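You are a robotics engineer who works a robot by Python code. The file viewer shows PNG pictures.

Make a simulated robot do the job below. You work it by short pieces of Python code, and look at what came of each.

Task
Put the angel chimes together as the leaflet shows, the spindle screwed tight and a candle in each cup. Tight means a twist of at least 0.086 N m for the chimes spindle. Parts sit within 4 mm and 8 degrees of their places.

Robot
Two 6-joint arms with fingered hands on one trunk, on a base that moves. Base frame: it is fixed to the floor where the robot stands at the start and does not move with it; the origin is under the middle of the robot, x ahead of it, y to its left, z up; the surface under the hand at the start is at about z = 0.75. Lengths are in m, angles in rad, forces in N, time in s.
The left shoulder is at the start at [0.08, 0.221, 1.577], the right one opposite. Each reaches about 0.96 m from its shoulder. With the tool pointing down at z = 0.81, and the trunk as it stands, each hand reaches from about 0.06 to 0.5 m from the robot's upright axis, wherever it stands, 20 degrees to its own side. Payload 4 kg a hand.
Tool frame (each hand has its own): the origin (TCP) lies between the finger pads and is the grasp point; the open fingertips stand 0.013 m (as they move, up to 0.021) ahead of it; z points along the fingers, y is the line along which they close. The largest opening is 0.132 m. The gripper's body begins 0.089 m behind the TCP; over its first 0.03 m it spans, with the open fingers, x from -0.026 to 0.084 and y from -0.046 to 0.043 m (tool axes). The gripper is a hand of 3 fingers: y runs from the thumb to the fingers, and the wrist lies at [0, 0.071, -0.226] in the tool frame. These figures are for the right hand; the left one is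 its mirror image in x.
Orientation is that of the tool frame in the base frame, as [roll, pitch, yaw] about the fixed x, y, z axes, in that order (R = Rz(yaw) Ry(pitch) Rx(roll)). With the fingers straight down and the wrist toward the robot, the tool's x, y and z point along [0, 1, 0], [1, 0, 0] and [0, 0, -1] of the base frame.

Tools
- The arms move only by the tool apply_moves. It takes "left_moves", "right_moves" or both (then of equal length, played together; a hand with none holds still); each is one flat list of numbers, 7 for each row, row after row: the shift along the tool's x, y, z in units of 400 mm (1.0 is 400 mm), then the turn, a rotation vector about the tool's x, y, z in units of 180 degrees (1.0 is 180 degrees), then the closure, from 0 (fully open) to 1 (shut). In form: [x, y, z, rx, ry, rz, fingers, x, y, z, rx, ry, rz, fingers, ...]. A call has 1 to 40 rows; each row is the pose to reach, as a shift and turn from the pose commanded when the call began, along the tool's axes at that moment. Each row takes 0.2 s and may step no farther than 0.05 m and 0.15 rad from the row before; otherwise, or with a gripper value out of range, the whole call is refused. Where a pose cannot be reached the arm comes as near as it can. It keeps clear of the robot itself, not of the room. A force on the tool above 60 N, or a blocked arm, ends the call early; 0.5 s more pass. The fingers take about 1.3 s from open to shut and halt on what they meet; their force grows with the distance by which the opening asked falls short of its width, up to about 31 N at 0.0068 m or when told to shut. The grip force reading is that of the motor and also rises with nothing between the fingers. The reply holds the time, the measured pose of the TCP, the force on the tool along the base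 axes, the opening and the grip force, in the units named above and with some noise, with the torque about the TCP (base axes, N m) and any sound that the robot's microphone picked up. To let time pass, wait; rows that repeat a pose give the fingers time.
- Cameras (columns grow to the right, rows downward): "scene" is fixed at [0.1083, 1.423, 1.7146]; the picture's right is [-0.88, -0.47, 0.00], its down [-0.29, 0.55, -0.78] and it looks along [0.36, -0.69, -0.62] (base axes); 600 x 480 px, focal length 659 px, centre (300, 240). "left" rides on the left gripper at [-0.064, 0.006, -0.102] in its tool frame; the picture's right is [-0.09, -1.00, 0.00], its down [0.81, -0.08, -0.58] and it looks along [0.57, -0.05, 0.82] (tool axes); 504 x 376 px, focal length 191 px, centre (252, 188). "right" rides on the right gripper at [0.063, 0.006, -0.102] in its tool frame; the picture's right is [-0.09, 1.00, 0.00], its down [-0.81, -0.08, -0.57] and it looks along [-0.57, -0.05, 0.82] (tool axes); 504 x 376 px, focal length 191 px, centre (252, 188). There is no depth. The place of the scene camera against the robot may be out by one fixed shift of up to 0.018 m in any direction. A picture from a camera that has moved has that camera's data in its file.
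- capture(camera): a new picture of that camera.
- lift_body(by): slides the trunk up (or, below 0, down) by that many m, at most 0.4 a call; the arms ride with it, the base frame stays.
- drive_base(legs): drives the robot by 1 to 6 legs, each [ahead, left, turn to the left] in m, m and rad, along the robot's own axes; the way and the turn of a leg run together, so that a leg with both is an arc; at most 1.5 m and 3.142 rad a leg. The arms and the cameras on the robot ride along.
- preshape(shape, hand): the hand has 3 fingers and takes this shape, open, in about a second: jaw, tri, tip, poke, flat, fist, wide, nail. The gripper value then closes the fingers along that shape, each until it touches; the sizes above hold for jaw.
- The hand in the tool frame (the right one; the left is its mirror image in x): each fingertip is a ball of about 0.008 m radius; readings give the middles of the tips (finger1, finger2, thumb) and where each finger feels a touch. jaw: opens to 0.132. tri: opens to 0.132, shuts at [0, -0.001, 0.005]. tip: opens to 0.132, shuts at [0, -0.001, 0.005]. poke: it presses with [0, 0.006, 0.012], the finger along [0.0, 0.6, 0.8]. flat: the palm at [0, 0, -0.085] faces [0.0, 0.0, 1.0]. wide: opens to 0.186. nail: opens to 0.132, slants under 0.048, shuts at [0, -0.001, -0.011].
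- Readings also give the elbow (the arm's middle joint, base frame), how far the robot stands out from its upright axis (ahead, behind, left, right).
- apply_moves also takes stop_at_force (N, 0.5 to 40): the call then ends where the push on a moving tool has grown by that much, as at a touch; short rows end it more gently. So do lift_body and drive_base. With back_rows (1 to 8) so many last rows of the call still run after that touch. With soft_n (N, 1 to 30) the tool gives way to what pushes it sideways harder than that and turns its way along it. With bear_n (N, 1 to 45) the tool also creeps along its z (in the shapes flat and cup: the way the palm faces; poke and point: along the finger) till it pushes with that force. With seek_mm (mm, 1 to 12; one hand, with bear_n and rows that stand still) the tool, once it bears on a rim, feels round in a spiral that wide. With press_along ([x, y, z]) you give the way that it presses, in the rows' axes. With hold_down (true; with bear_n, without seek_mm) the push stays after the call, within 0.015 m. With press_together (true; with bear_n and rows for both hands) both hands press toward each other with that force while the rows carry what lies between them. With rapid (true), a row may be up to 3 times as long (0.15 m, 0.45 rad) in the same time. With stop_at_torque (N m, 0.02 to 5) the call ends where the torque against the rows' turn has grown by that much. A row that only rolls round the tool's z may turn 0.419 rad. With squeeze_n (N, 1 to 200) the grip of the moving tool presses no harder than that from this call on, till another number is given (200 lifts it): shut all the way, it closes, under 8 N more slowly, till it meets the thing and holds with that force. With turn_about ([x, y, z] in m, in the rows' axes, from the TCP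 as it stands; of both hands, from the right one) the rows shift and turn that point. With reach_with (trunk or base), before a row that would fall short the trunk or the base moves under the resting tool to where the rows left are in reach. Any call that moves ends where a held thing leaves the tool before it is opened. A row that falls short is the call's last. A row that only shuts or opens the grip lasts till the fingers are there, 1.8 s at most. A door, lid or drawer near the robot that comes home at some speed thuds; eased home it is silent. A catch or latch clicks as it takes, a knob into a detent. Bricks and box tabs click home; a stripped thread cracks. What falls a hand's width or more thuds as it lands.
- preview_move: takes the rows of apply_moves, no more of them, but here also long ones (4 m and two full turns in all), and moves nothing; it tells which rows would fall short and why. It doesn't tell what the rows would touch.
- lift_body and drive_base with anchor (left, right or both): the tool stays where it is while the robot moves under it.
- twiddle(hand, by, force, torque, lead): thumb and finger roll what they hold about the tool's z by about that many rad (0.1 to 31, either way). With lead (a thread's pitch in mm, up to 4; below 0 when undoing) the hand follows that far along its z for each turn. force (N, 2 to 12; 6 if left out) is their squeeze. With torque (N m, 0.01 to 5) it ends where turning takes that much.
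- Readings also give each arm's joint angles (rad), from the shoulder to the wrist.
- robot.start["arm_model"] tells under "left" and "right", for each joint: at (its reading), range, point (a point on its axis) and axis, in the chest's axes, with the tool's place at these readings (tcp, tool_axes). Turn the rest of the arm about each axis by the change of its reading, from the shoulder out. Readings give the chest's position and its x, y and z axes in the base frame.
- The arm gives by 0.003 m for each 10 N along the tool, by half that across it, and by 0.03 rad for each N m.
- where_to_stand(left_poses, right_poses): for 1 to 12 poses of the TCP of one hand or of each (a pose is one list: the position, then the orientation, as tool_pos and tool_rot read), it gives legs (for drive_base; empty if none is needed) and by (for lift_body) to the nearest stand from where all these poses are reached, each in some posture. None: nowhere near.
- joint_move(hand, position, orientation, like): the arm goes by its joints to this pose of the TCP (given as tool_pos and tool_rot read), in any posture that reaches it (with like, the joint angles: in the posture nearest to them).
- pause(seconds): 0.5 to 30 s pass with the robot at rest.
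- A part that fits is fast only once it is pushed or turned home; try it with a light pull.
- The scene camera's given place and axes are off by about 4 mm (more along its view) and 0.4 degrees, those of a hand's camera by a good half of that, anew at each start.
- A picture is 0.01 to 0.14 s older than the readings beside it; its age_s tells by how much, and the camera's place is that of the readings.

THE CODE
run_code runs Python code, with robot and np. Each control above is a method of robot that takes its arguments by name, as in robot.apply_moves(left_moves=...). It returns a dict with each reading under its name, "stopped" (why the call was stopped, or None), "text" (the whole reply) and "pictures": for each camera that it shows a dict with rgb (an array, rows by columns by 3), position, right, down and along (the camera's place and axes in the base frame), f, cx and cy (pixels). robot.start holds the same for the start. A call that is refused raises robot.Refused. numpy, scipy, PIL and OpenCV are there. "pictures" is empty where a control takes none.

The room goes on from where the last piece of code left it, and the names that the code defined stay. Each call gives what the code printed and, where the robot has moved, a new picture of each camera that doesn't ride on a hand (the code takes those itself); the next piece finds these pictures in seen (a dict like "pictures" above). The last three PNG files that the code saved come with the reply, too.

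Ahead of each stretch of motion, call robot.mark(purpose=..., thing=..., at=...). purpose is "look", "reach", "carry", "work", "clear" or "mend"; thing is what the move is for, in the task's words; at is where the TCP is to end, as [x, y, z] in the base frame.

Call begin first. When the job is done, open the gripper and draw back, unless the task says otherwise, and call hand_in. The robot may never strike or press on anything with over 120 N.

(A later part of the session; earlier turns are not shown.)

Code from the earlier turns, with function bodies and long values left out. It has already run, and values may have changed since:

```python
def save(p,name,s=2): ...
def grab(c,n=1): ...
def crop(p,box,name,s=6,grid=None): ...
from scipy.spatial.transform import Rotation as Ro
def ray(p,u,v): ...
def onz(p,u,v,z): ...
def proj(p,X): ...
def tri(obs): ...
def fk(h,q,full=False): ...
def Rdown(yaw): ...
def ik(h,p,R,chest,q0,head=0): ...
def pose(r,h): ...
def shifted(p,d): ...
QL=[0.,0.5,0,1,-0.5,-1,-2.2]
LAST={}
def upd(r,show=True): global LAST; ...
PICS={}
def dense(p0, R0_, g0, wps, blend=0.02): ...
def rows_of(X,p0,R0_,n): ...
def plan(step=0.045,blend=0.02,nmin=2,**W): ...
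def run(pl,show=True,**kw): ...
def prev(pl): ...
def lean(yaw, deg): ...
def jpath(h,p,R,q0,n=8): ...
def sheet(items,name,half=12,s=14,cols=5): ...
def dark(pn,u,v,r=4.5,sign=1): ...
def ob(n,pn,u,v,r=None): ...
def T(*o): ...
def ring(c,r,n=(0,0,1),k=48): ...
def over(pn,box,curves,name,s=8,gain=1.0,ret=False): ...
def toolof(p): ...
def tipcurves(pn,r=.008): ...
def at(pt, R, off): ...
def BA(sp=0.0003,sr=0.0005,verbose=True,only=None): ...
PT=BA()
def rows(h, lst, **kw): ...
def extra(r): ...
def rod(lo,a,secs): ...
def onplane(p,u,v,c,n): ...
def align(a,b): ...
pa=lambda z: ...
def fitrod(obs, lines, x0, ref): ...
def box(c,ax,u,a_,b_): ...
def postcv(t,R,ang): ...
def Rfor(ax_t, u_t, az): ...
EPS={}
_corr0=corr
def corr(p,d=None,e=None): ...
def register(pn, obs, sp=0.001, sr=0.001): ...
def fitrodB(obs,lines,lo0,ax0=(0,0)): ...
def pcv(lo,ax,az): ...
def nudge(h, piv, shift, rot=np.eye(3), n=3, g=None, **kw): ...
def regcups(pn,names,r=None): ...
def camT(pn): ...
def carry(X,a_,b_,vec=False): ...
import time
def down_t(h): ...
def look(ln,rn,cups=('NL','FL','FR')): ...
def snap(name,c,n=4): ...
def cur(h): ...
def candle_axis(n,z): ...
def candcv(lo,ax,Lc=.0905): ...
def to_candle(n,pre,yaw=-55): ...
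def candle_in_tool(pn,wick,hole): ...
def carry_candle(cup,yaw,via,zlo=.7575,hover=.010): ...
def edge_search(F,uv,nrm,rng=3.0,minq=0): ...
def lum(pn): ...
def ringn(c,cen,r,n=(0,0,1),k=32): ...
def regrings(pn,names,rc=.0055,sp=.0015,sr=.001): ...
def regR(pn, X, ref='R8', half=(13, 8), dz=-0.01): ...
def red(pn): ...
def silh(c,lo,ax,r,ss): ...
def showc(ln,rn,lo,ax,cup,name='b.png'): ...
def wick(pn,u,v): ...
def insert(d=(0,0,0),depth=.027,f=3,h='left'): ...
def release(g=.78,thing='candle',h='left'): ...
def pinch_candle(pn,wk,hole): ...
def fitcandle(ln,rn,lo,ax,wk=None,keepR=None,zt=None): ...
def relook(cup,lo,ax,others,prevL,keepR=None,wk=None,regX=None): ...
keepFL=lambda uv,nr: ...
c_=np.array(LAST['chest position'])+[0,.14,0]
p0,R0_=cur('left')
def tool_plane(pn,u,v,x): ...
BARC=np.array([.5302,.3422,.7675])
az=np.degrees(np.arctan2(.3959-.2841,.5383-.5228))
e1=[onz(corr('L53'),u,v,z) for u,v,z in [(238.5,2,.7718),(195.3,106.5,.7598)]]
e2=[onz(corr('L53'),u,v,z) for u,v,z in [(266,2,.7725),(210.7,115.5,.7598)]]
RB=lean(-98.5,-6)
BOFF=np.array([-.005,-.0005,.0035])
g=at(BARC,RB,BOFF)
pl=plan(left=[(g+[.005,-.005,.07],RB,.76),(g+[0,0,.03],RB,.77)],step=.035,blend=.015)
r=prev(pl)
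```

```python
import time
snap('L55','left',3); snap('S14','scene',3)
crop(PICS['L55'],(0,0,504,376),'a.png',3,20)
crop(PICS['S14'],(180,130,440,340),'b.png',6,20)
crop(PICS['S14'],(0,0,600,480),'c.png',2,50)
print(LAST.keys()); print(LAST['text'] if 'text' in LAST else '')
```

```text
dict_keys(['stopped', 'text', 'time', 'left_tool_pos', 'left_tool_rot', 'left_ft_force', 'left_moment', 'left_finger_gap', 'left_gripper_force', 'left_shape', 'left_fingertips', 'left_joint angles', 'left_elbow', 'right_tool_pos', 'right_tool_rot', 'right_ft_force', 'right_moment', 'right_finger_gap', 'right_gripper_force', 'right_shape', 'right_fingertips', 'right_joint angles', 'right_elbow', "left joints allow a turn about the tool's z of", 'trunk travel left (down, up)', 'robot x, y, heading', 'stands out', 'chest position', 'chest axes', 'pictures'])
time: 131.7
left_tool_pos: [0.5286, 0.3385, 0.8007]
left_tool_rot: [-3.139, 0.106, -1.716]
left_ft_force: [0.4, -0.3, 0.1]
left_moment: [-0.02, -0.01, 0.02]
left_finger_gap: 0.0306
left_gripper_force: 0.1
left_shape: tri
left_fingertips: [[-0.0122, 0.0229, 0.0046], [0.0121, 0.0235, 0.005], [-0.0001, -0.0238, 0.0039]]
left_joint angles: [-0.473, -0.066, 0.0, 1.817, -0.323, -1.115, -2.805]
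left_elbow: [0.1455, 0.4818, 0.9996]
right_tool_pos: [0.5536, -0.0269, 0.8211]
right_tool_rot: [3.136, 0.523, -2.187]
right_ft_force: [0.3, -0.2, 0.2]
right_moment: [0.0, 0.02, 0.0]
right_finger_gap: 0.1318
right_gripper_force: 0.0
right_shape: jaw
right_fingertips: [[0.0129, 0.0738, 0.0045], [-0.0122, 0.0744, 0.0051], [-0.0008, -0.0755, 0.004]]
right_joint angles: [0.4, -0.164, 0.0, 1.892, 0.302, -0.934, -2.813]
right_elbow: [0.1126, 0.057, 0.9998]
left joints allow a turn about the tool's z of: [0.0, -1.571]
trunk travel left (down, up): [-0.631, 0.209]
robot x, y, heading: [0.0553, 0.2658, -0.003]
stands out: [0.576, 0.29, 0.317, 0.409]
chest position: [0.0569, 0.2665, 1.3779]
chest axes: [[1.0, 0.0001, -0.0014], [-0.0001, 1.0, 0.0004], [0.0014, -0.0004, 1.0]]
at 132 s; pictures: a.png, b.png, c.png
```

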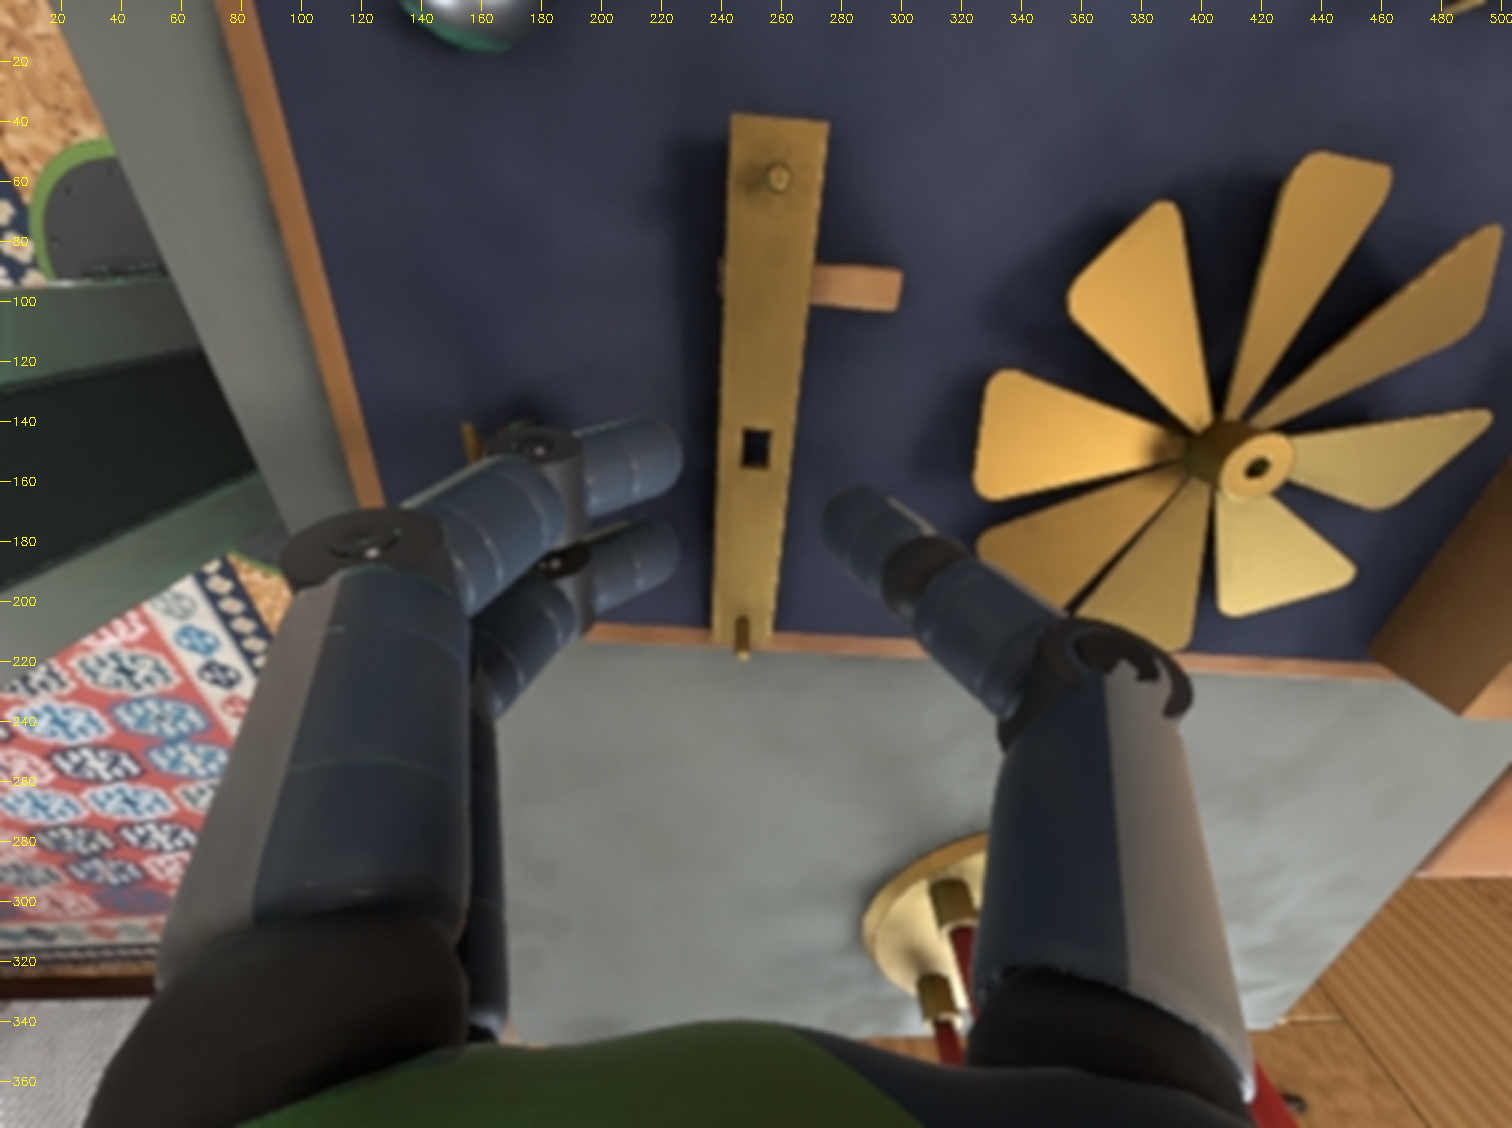

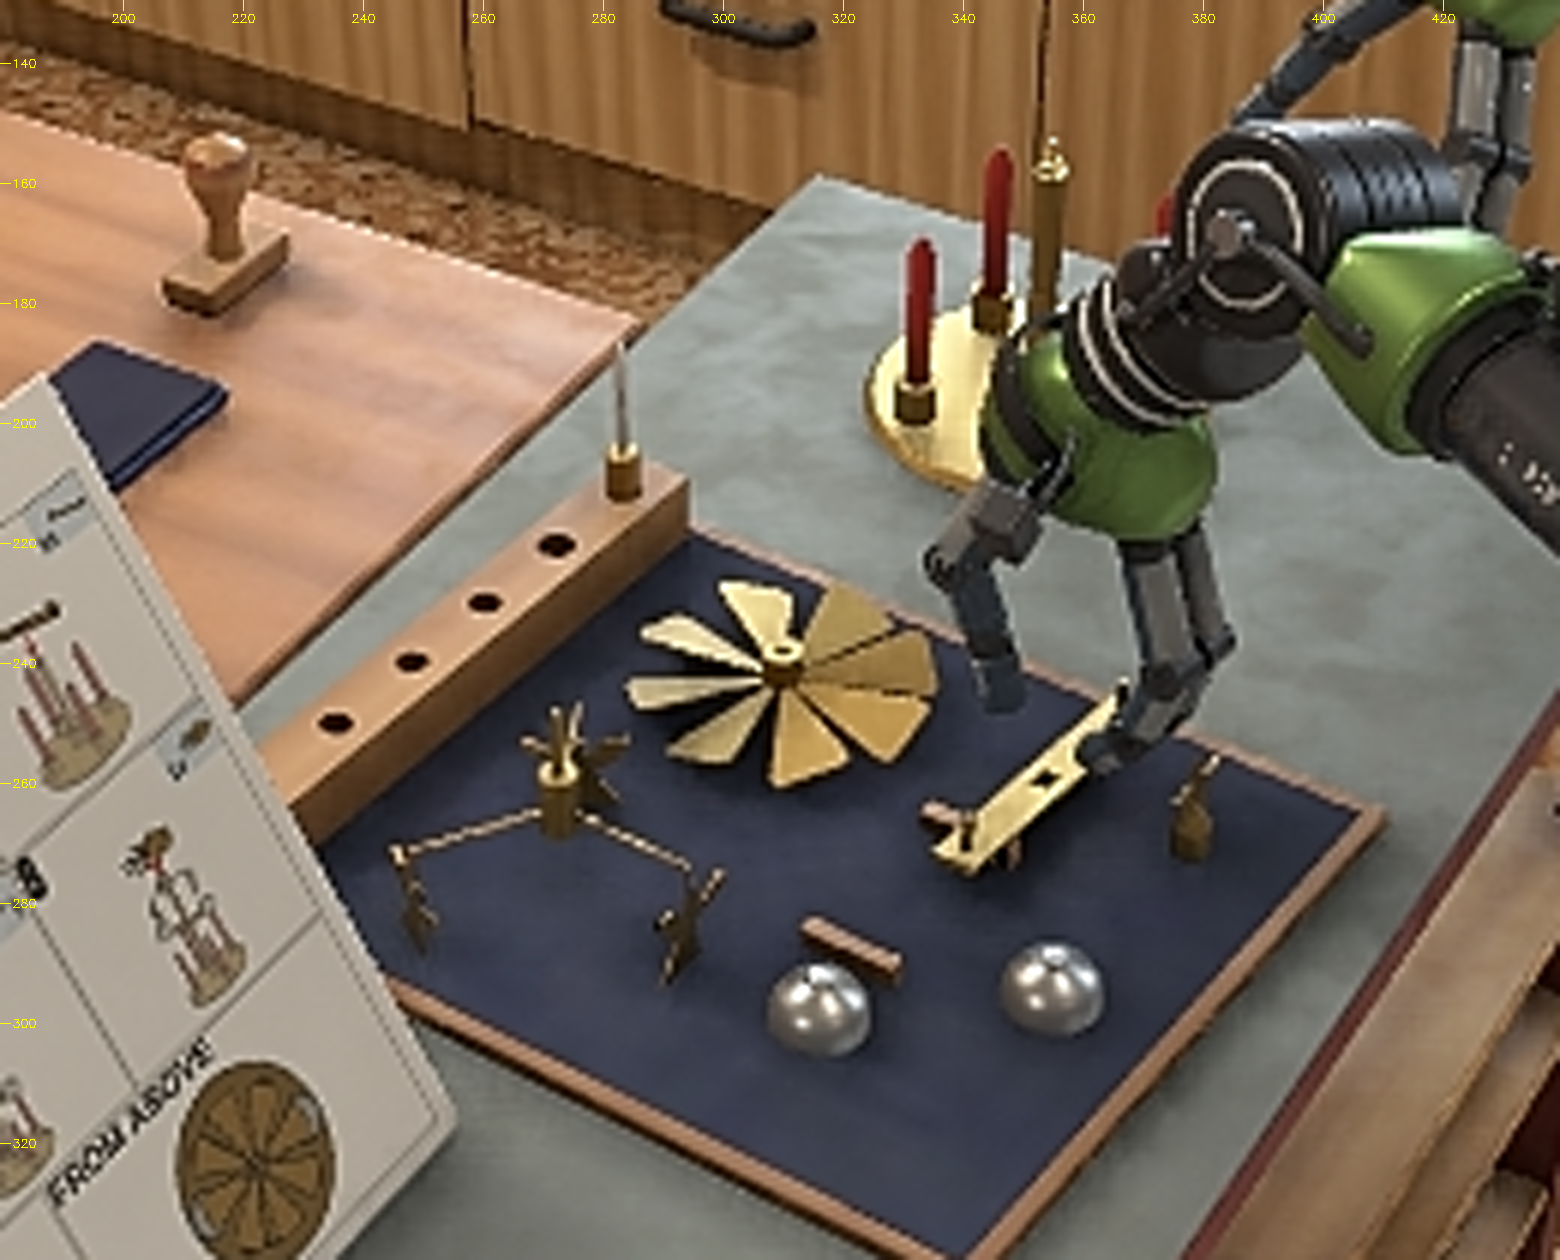

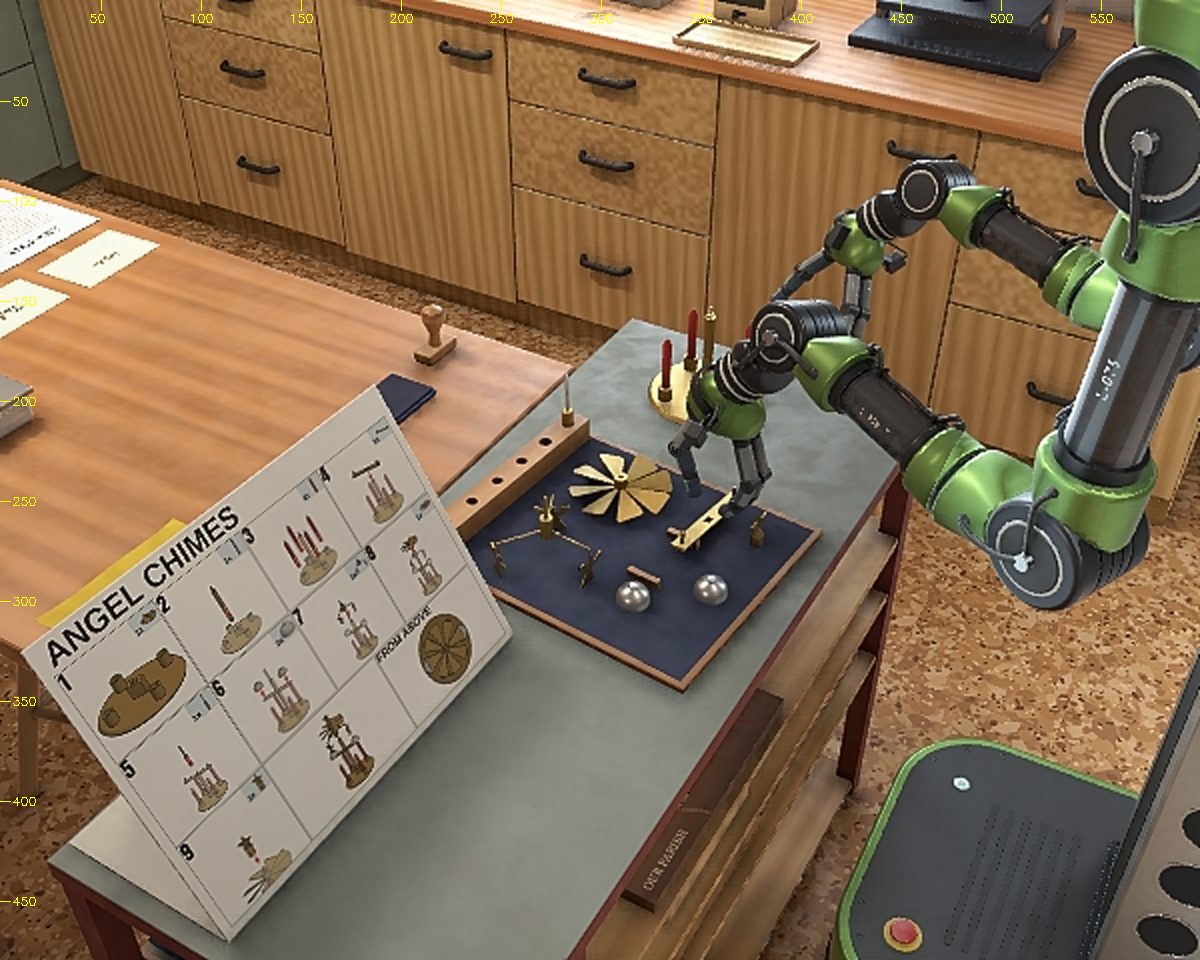

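```python
crop(robot.start['pictures']['scene'],(180,130,440,340),'b.png',6,20)
print(BARC,BOFF,g)
ax=np.array([np.cos(np.radians(83.3)),np.sin(np.radians(83.3)),np.tan(np.radians(6))]);ax/=np.linalg.norm(ax)
nb=np.cross(np.cross(ax,[0,0,1.]),ax);nb/=np.linalg.norm(nb)
c=onplane(corr('L55'),251.5,149.3,BARC,nb);print(c)
over('L55',(200,20,320,240),[box(c,nb,ax,.132,.0185),box(c,nb,ax,.0093,.0067),np.array([c+ax*.0565,c+ax*.0565+nb*.016]),np.array([c-ax*.0565,c-ax*.0565+nb*.016])],'a.png',6)
over('S14',(325,235,385,285),[box(c,nb,ax,.132,.0185),box(c,nb,ax,.0093,.0067),np.array([c+ax*.0565,c+ax*.0565+nb*.016]),np.array([c-ax*.0565,c-ax*.0565+nb*.016])],'c.png',16)
```

```text
[0.5302 0.3422 0.7675] [-0.005  -0.0005  0.0035] [0.5289 0.337  0.7705]
[0.529  0.3443 0.7677]
at 132 s; pictures: b.png, a.png, c.png
```

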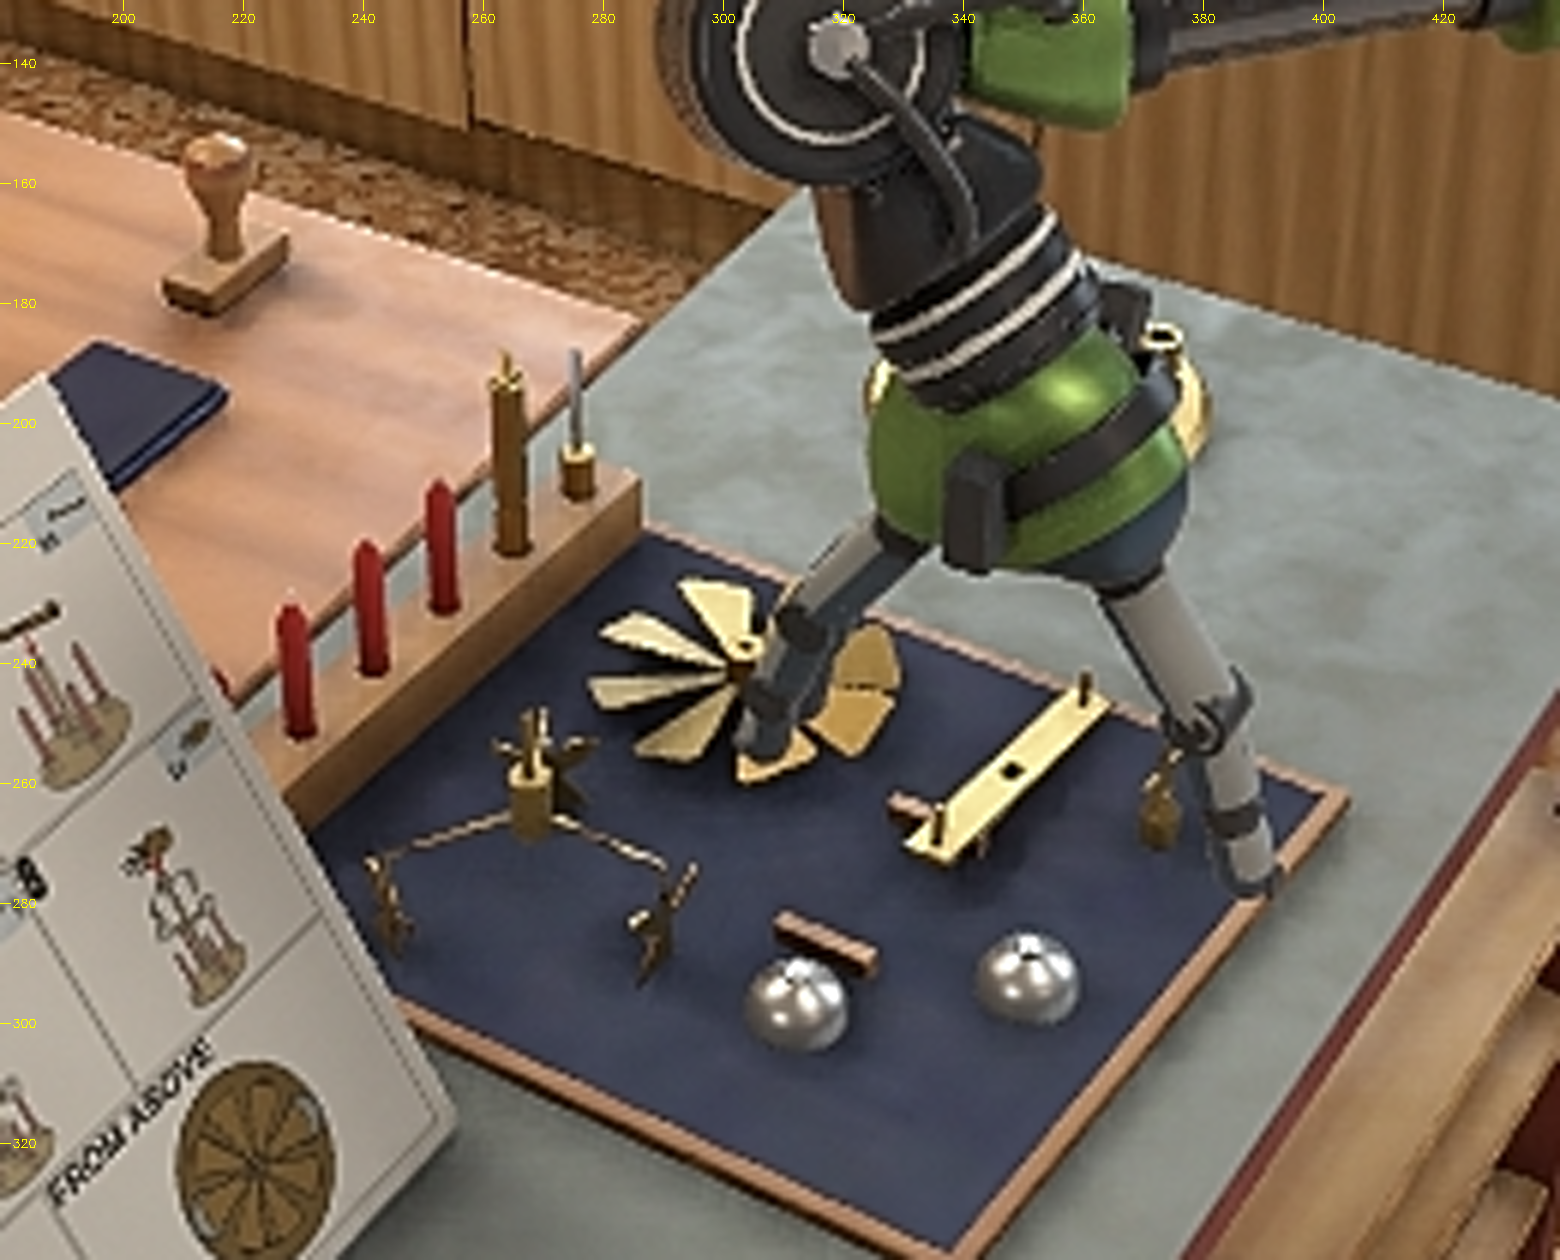

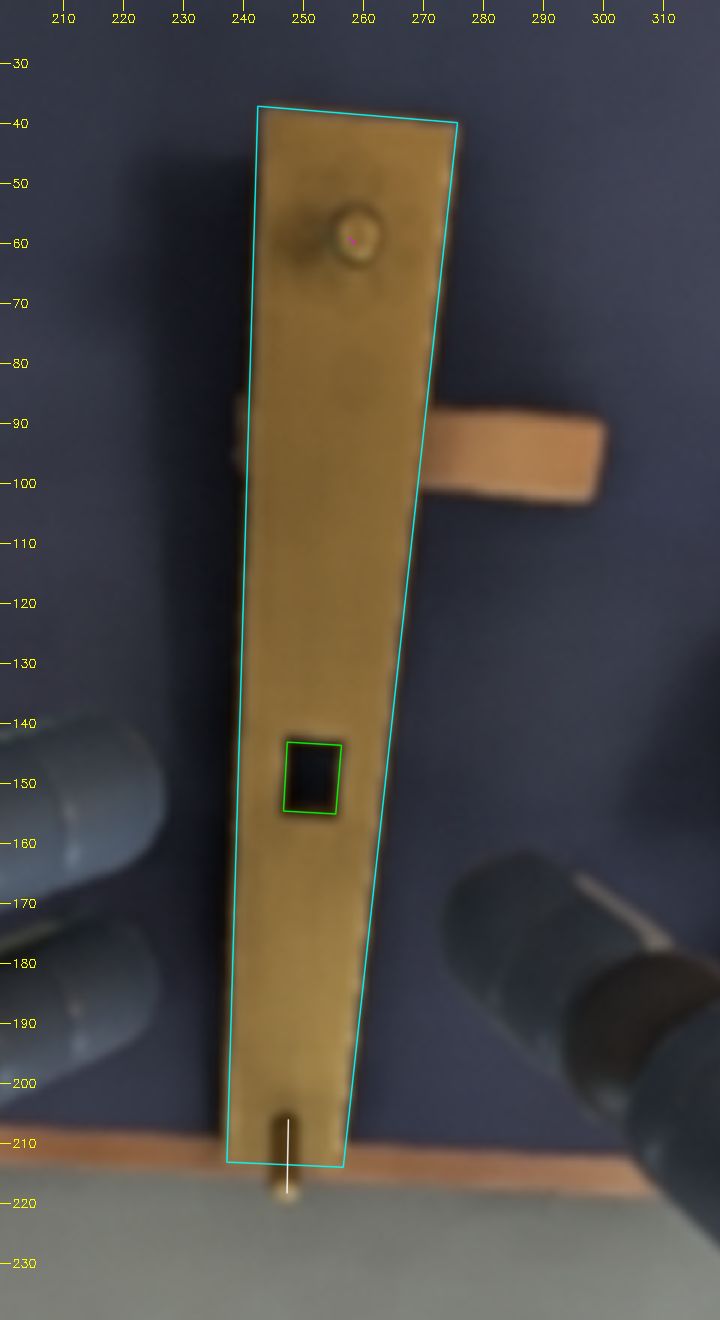

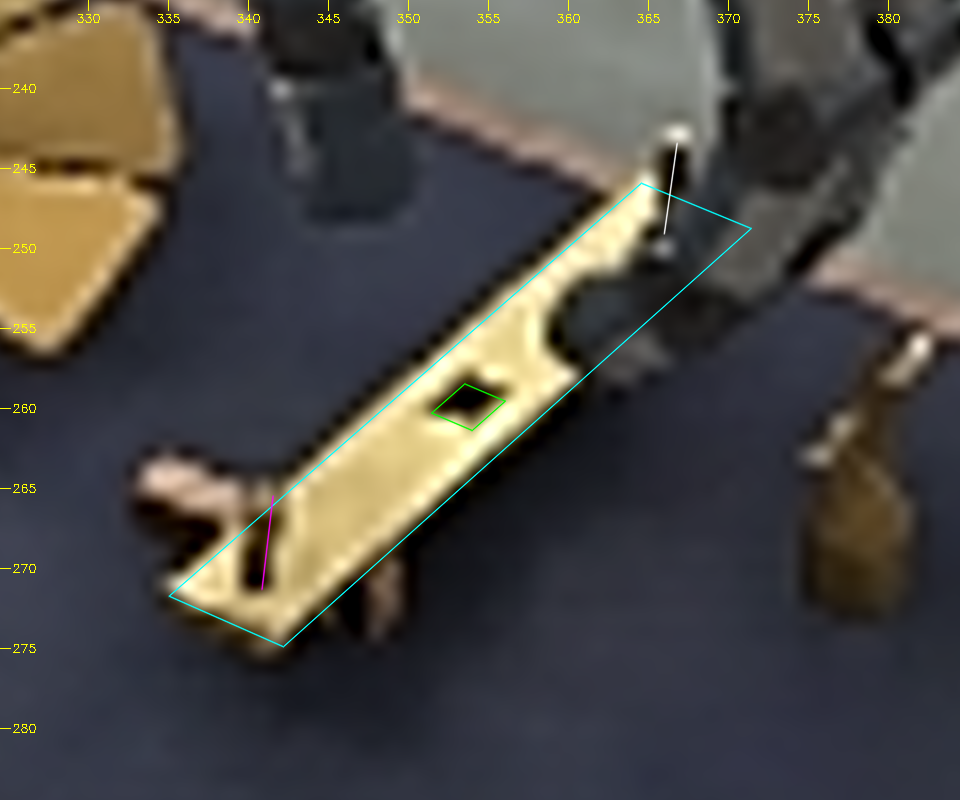

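```python
BARC=c.copy();RB=lean(-96.7,-6);g=at(BARC,RB,BOFF);print(g)
robot.mark(purpose='reach',thing='bar',at=g.tolist())
pl=plan(left=[(g+[0,0,.012],RB,.77),(g,RB,.77)],step=.008)
r=run(pl,stop_at_force=3);extra(r);time.sleep(.5)
snap('L56','left',3);snap('S15','scene',3)
t,R=toolof('L56');print(t,R.T@(BARC-t))
cv=[box(BARC,nb,ax,.132,.0185),box(BARC,nb,ax,.0093,.0067),np.array([BARC+ax*.0565,BARC+ax*.0565+nb*.016]),np.array([BARC-ax*.0565,BARC-ax*.0565+nb*.016])]
over('L56',(170,20,340,260),cv,'a.png',5)
over('S15',(325,225,395,285),cv,'c.png',14)
```

```text
[0.5279 0.339  0.7707]
t 133.8 stopped: stopped in row 6 (left hand): the force on the tool changed by as much as was asked; the commanded pose now lies on the row's line, as far along as the tool got
  left [0.5275, 0.3385, 0.7743] [179.74   6.13 -96.89] F [1.3, -0.3, 1.5] M [-0.01, 0.03, -0.01] gap 0.0312 g 0.0
  right [0.5539, -0.0269, 0.8208] [ 179.68   29.91 -125.25] F [0.7, 0.6, -0.5] M [0.01, 0.0, 0.01] gap 0.1318 g 0.1
   left_fingertips [[-0.0122, 0.0229, 0.0046], [0.0121, 0.0235, 0.005], [-0.0001, -0.0256, 0.0039]]
   left_touch [None, [0.0162, 0.0216, 0.0144], None]
   right_fingertips [[0.0129, 0.0738, 0.0045], [-0.0122, 0.0744, 0.0051], [-0.0008, -0.0755, 0.004]]
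   left joints allow a turn about the tool's z of [0.175, -1.745]
   stopped in row 6 (left hand) the force on the tool changed by as much as was asked; the commanded pose now lies on the row's line, as far along as the tool got
[0.5276 0.3389 0.7741] [-0.0048 -0.0008  0.007 ]
at 134 s; pictures: scene, a.png, c.png
```

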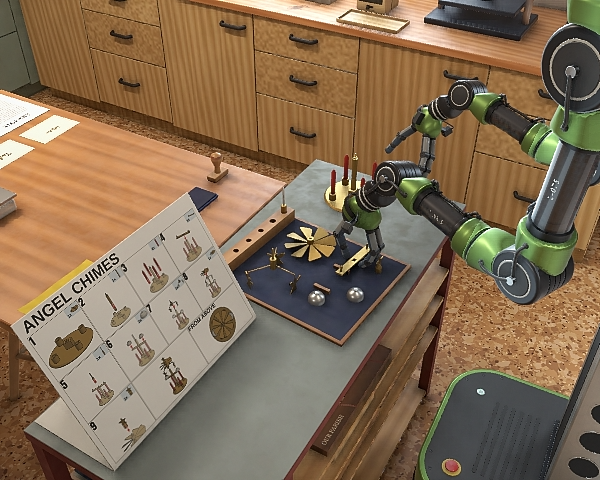

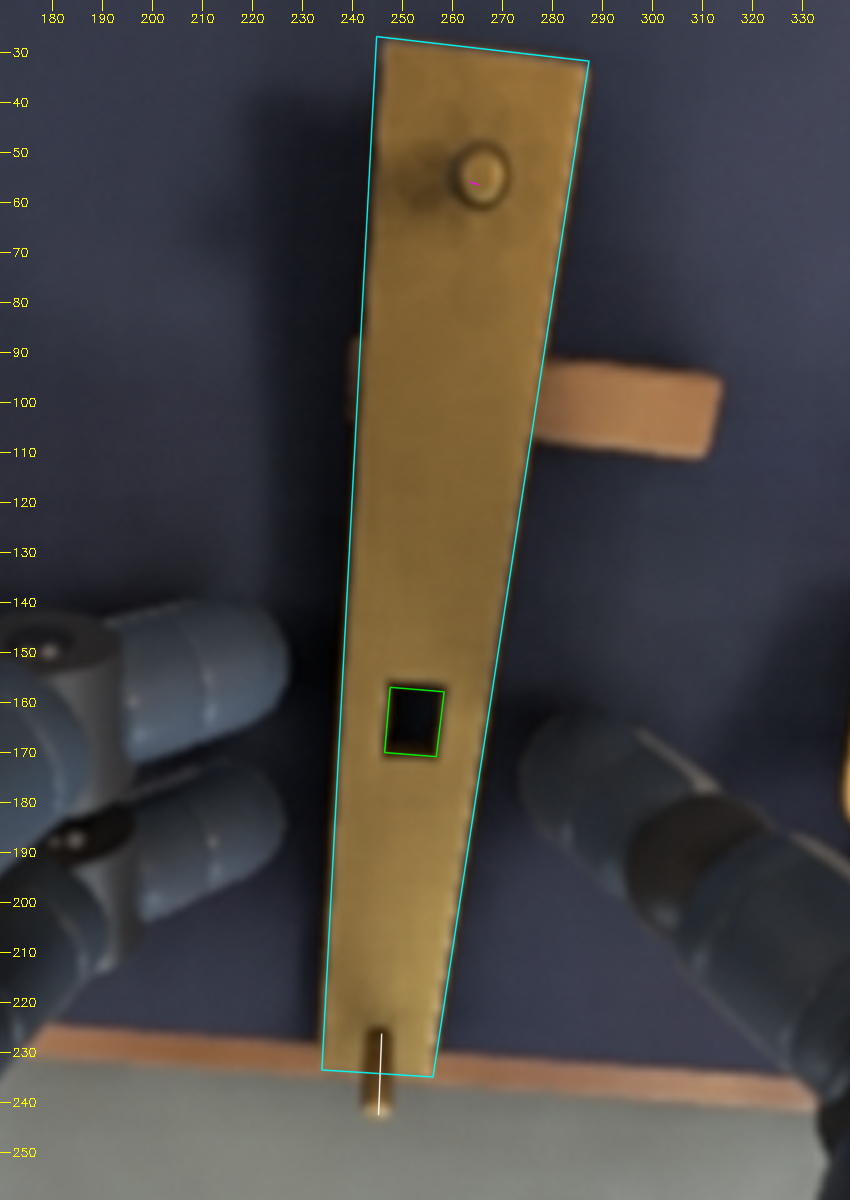

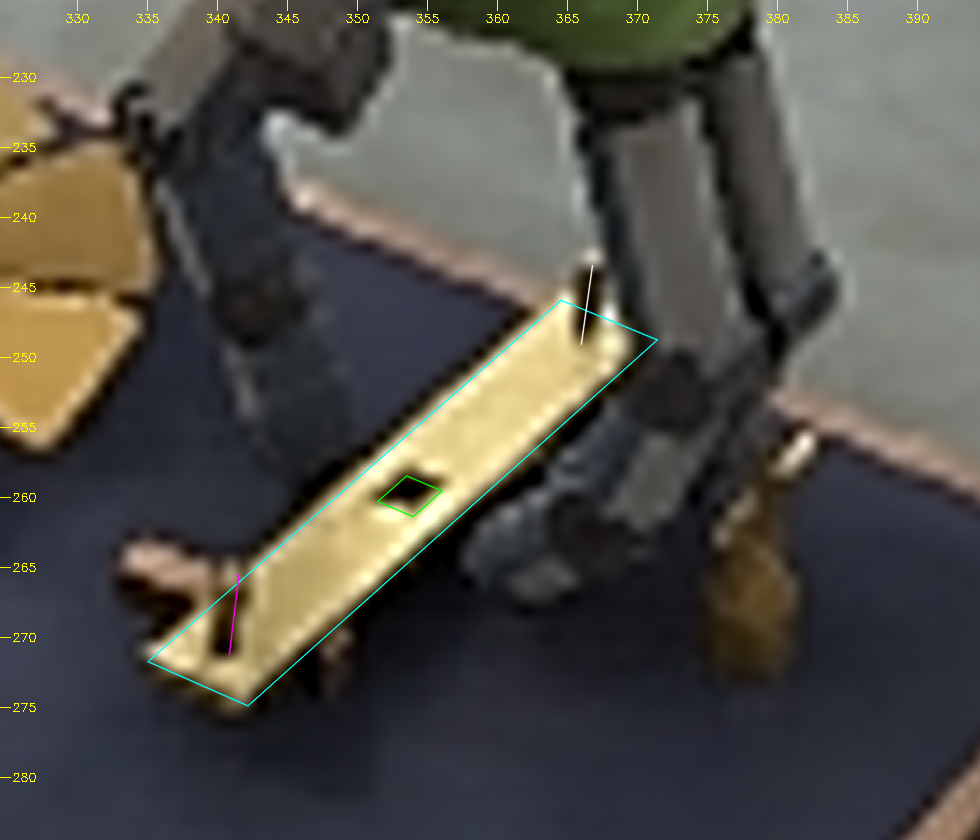

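```python
t,R=cur('left');f2=t+R@np.array([.012,.0235,.005])
u=np.array([ax[0],ax[1],0]);u/=np.linalg.norm(u)
rot=Ro.from_rotvec(R[:,1]*np.radians(3)).as_matrix()
robot.mark(purpose='reach',thing='bar',at=(t+u*.011).tolist())
out=[]
for s,dz in [(0.1,.0012),(.6,.0012),(1,.0006)]:
    Rs=Ro.from_rotvec(R[:,1]*np.radians(3*s)).as_matrix();d=f2+u*.011*s+[0,0,dz]+Rs@(t-f2)-t
    out.append(np.r_[R.T@d/.4,np.array([0,1,0])*np.radians(3*s)/np.pi,.77])
out.append(np.r_[out[-1][:6],1.0])
r=run({'left_moves':np.array(out)},squeeze_n=7);extra(r);time.sleep(.5)
snap('L57','left',3);snap('S16','scene',3)
t,R=toolof('L57');print(t,R.T@(BARC-t))
over('L57',(170,20,340,260),cv,'a.png',5)
over('S16',(325,225,395,285),cv,'c.png',14)
```

```text
t 136.0 stopped: None
  left [0.5307, 0.35, 0.7747] [179.85   2.92 -96.83] F [0.8, -0.4, -0.2] M [0.04, 0.04, -0.03] gap 0.0147 g 6.8
  right [0.5536, -0.0268, 0.821] [ 179.62   30.08 -125.36] F [-0.3, 0.2, -0.2] M [-0.03, 0.0, -0.02] gap 0.1318 g 0.1
   left_fingertips [[-0.0121, 0.0152, 0.0053], [0.0122, 0.0147, 0.0057], [-0.0004, -0.0163, 0.004]]
   left_touch [[-0.0121, 0.0087, 0.0055], [0.0126, 0.0081, 0.0061], [0.0003, -0.0105, 0.005]]
   right_fingertips [[0.0129, 0.0738, 0.0045], [-0.0122, 0.0744, 0.0051], [-0.0008, -0.0755, 0.004]]
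   left joints allow a turn about the tool's z of [0.0, -1.745]
[0.5295 0.3492 0.7754] [ 0.0054 -0.0001  0.0074]
at 136 s; pictures: scene, a.png, c.png
```

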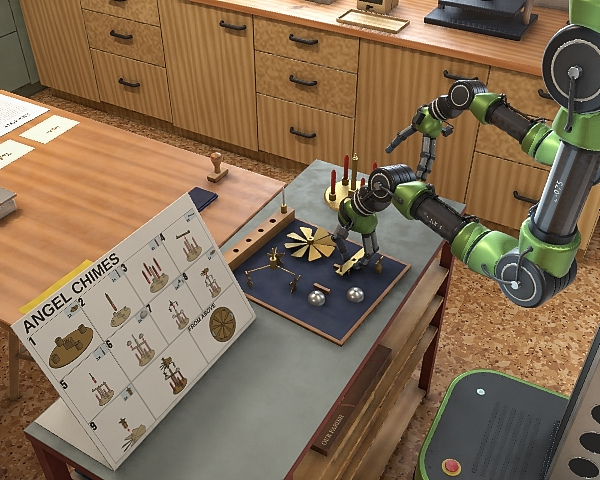

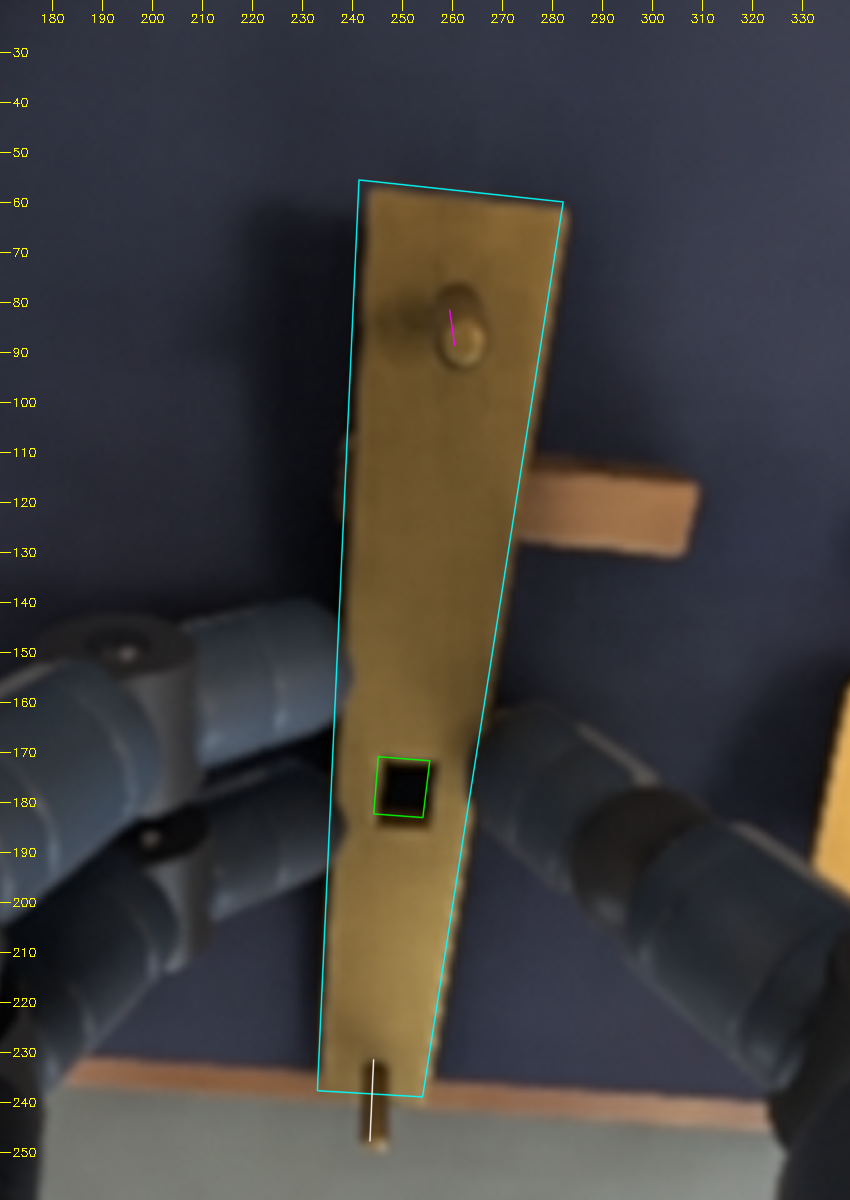

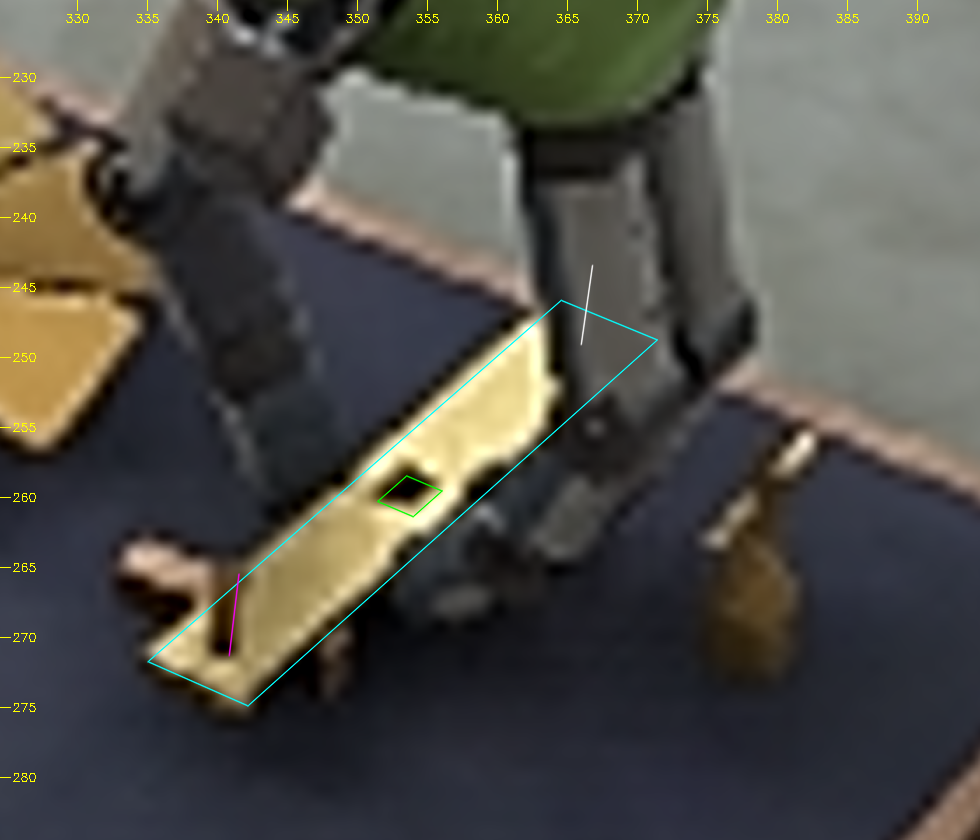

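```python
t,R=cur('left')
HB=np.array([.0054,-.001,.0052])
RB2=lean(-89.65,3);POST=np.array([.6444,.0955,.884])
h=at(POST+[0,0,.020],RB2,HB);print(h)
robot.mark(purpose='carry',thing='bar',at=at([.6444,.0955,.873],RB2,HB).tolist())
pl=plan(left=[(t+[0,0,.035],R),(t+[0.01,-.03,.125],lean(-95,0)),(h+[-.02,.05,.012],RB2),(h,RB2)],step=.035,blend=.03)
r=run(pl);extra(r);time.sleep(.6)
look('L58','R58',None);snap('S17','scene',4)
crop(PICS['L58'],(0,0,504,376),'a.png',3,20)
crop(PICS['R58'],(150,180,400,376),'b.png',6,10)
crop(PICS['S17'],(300,100,420,230),'c.png',9,10)
```

```text
[0.6434 0.1012 0.9089]
t 138.7 stopped: stopped in row 12 (left hand): the held thing left the tool; the commanded pose is now the measured one
  left [0.5939, 0.211, 0.9147] [179.85  -1.89 -91.39] F [-0.1, 0.7, -1.3] M [-0.05, 0.02, 0.0] gap 0.0017 g 0.0
  right [0.5528, -0.0258, 0.8209] [ 179.74   30.08 -125.31] F [-0.3, 0.1, 0.3] M [0.0, -0.04, -0.03] gap 0.1318 g 0.1
   left_fingertips [[-0.0126, 0.0078, 0.0051], [0.0122, 0.0071, 0.005], [0.0004, -0.0095, 0.0041]]
   right_fingertips [[0.0129, 0.0738, 0.0045], [-0.0122, 0.0744, 0.0051], [-0.0008, -0.0755, 0.004]]
   left joints allow a turn about the tool's z of [0.349, -1.222]
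   heard thud
   stopped in row 12 (left hand) the held thing left the tool; the commanded pose is now the measured one
at 139 s; pictures: scene, a.png, b.png, c.png
```

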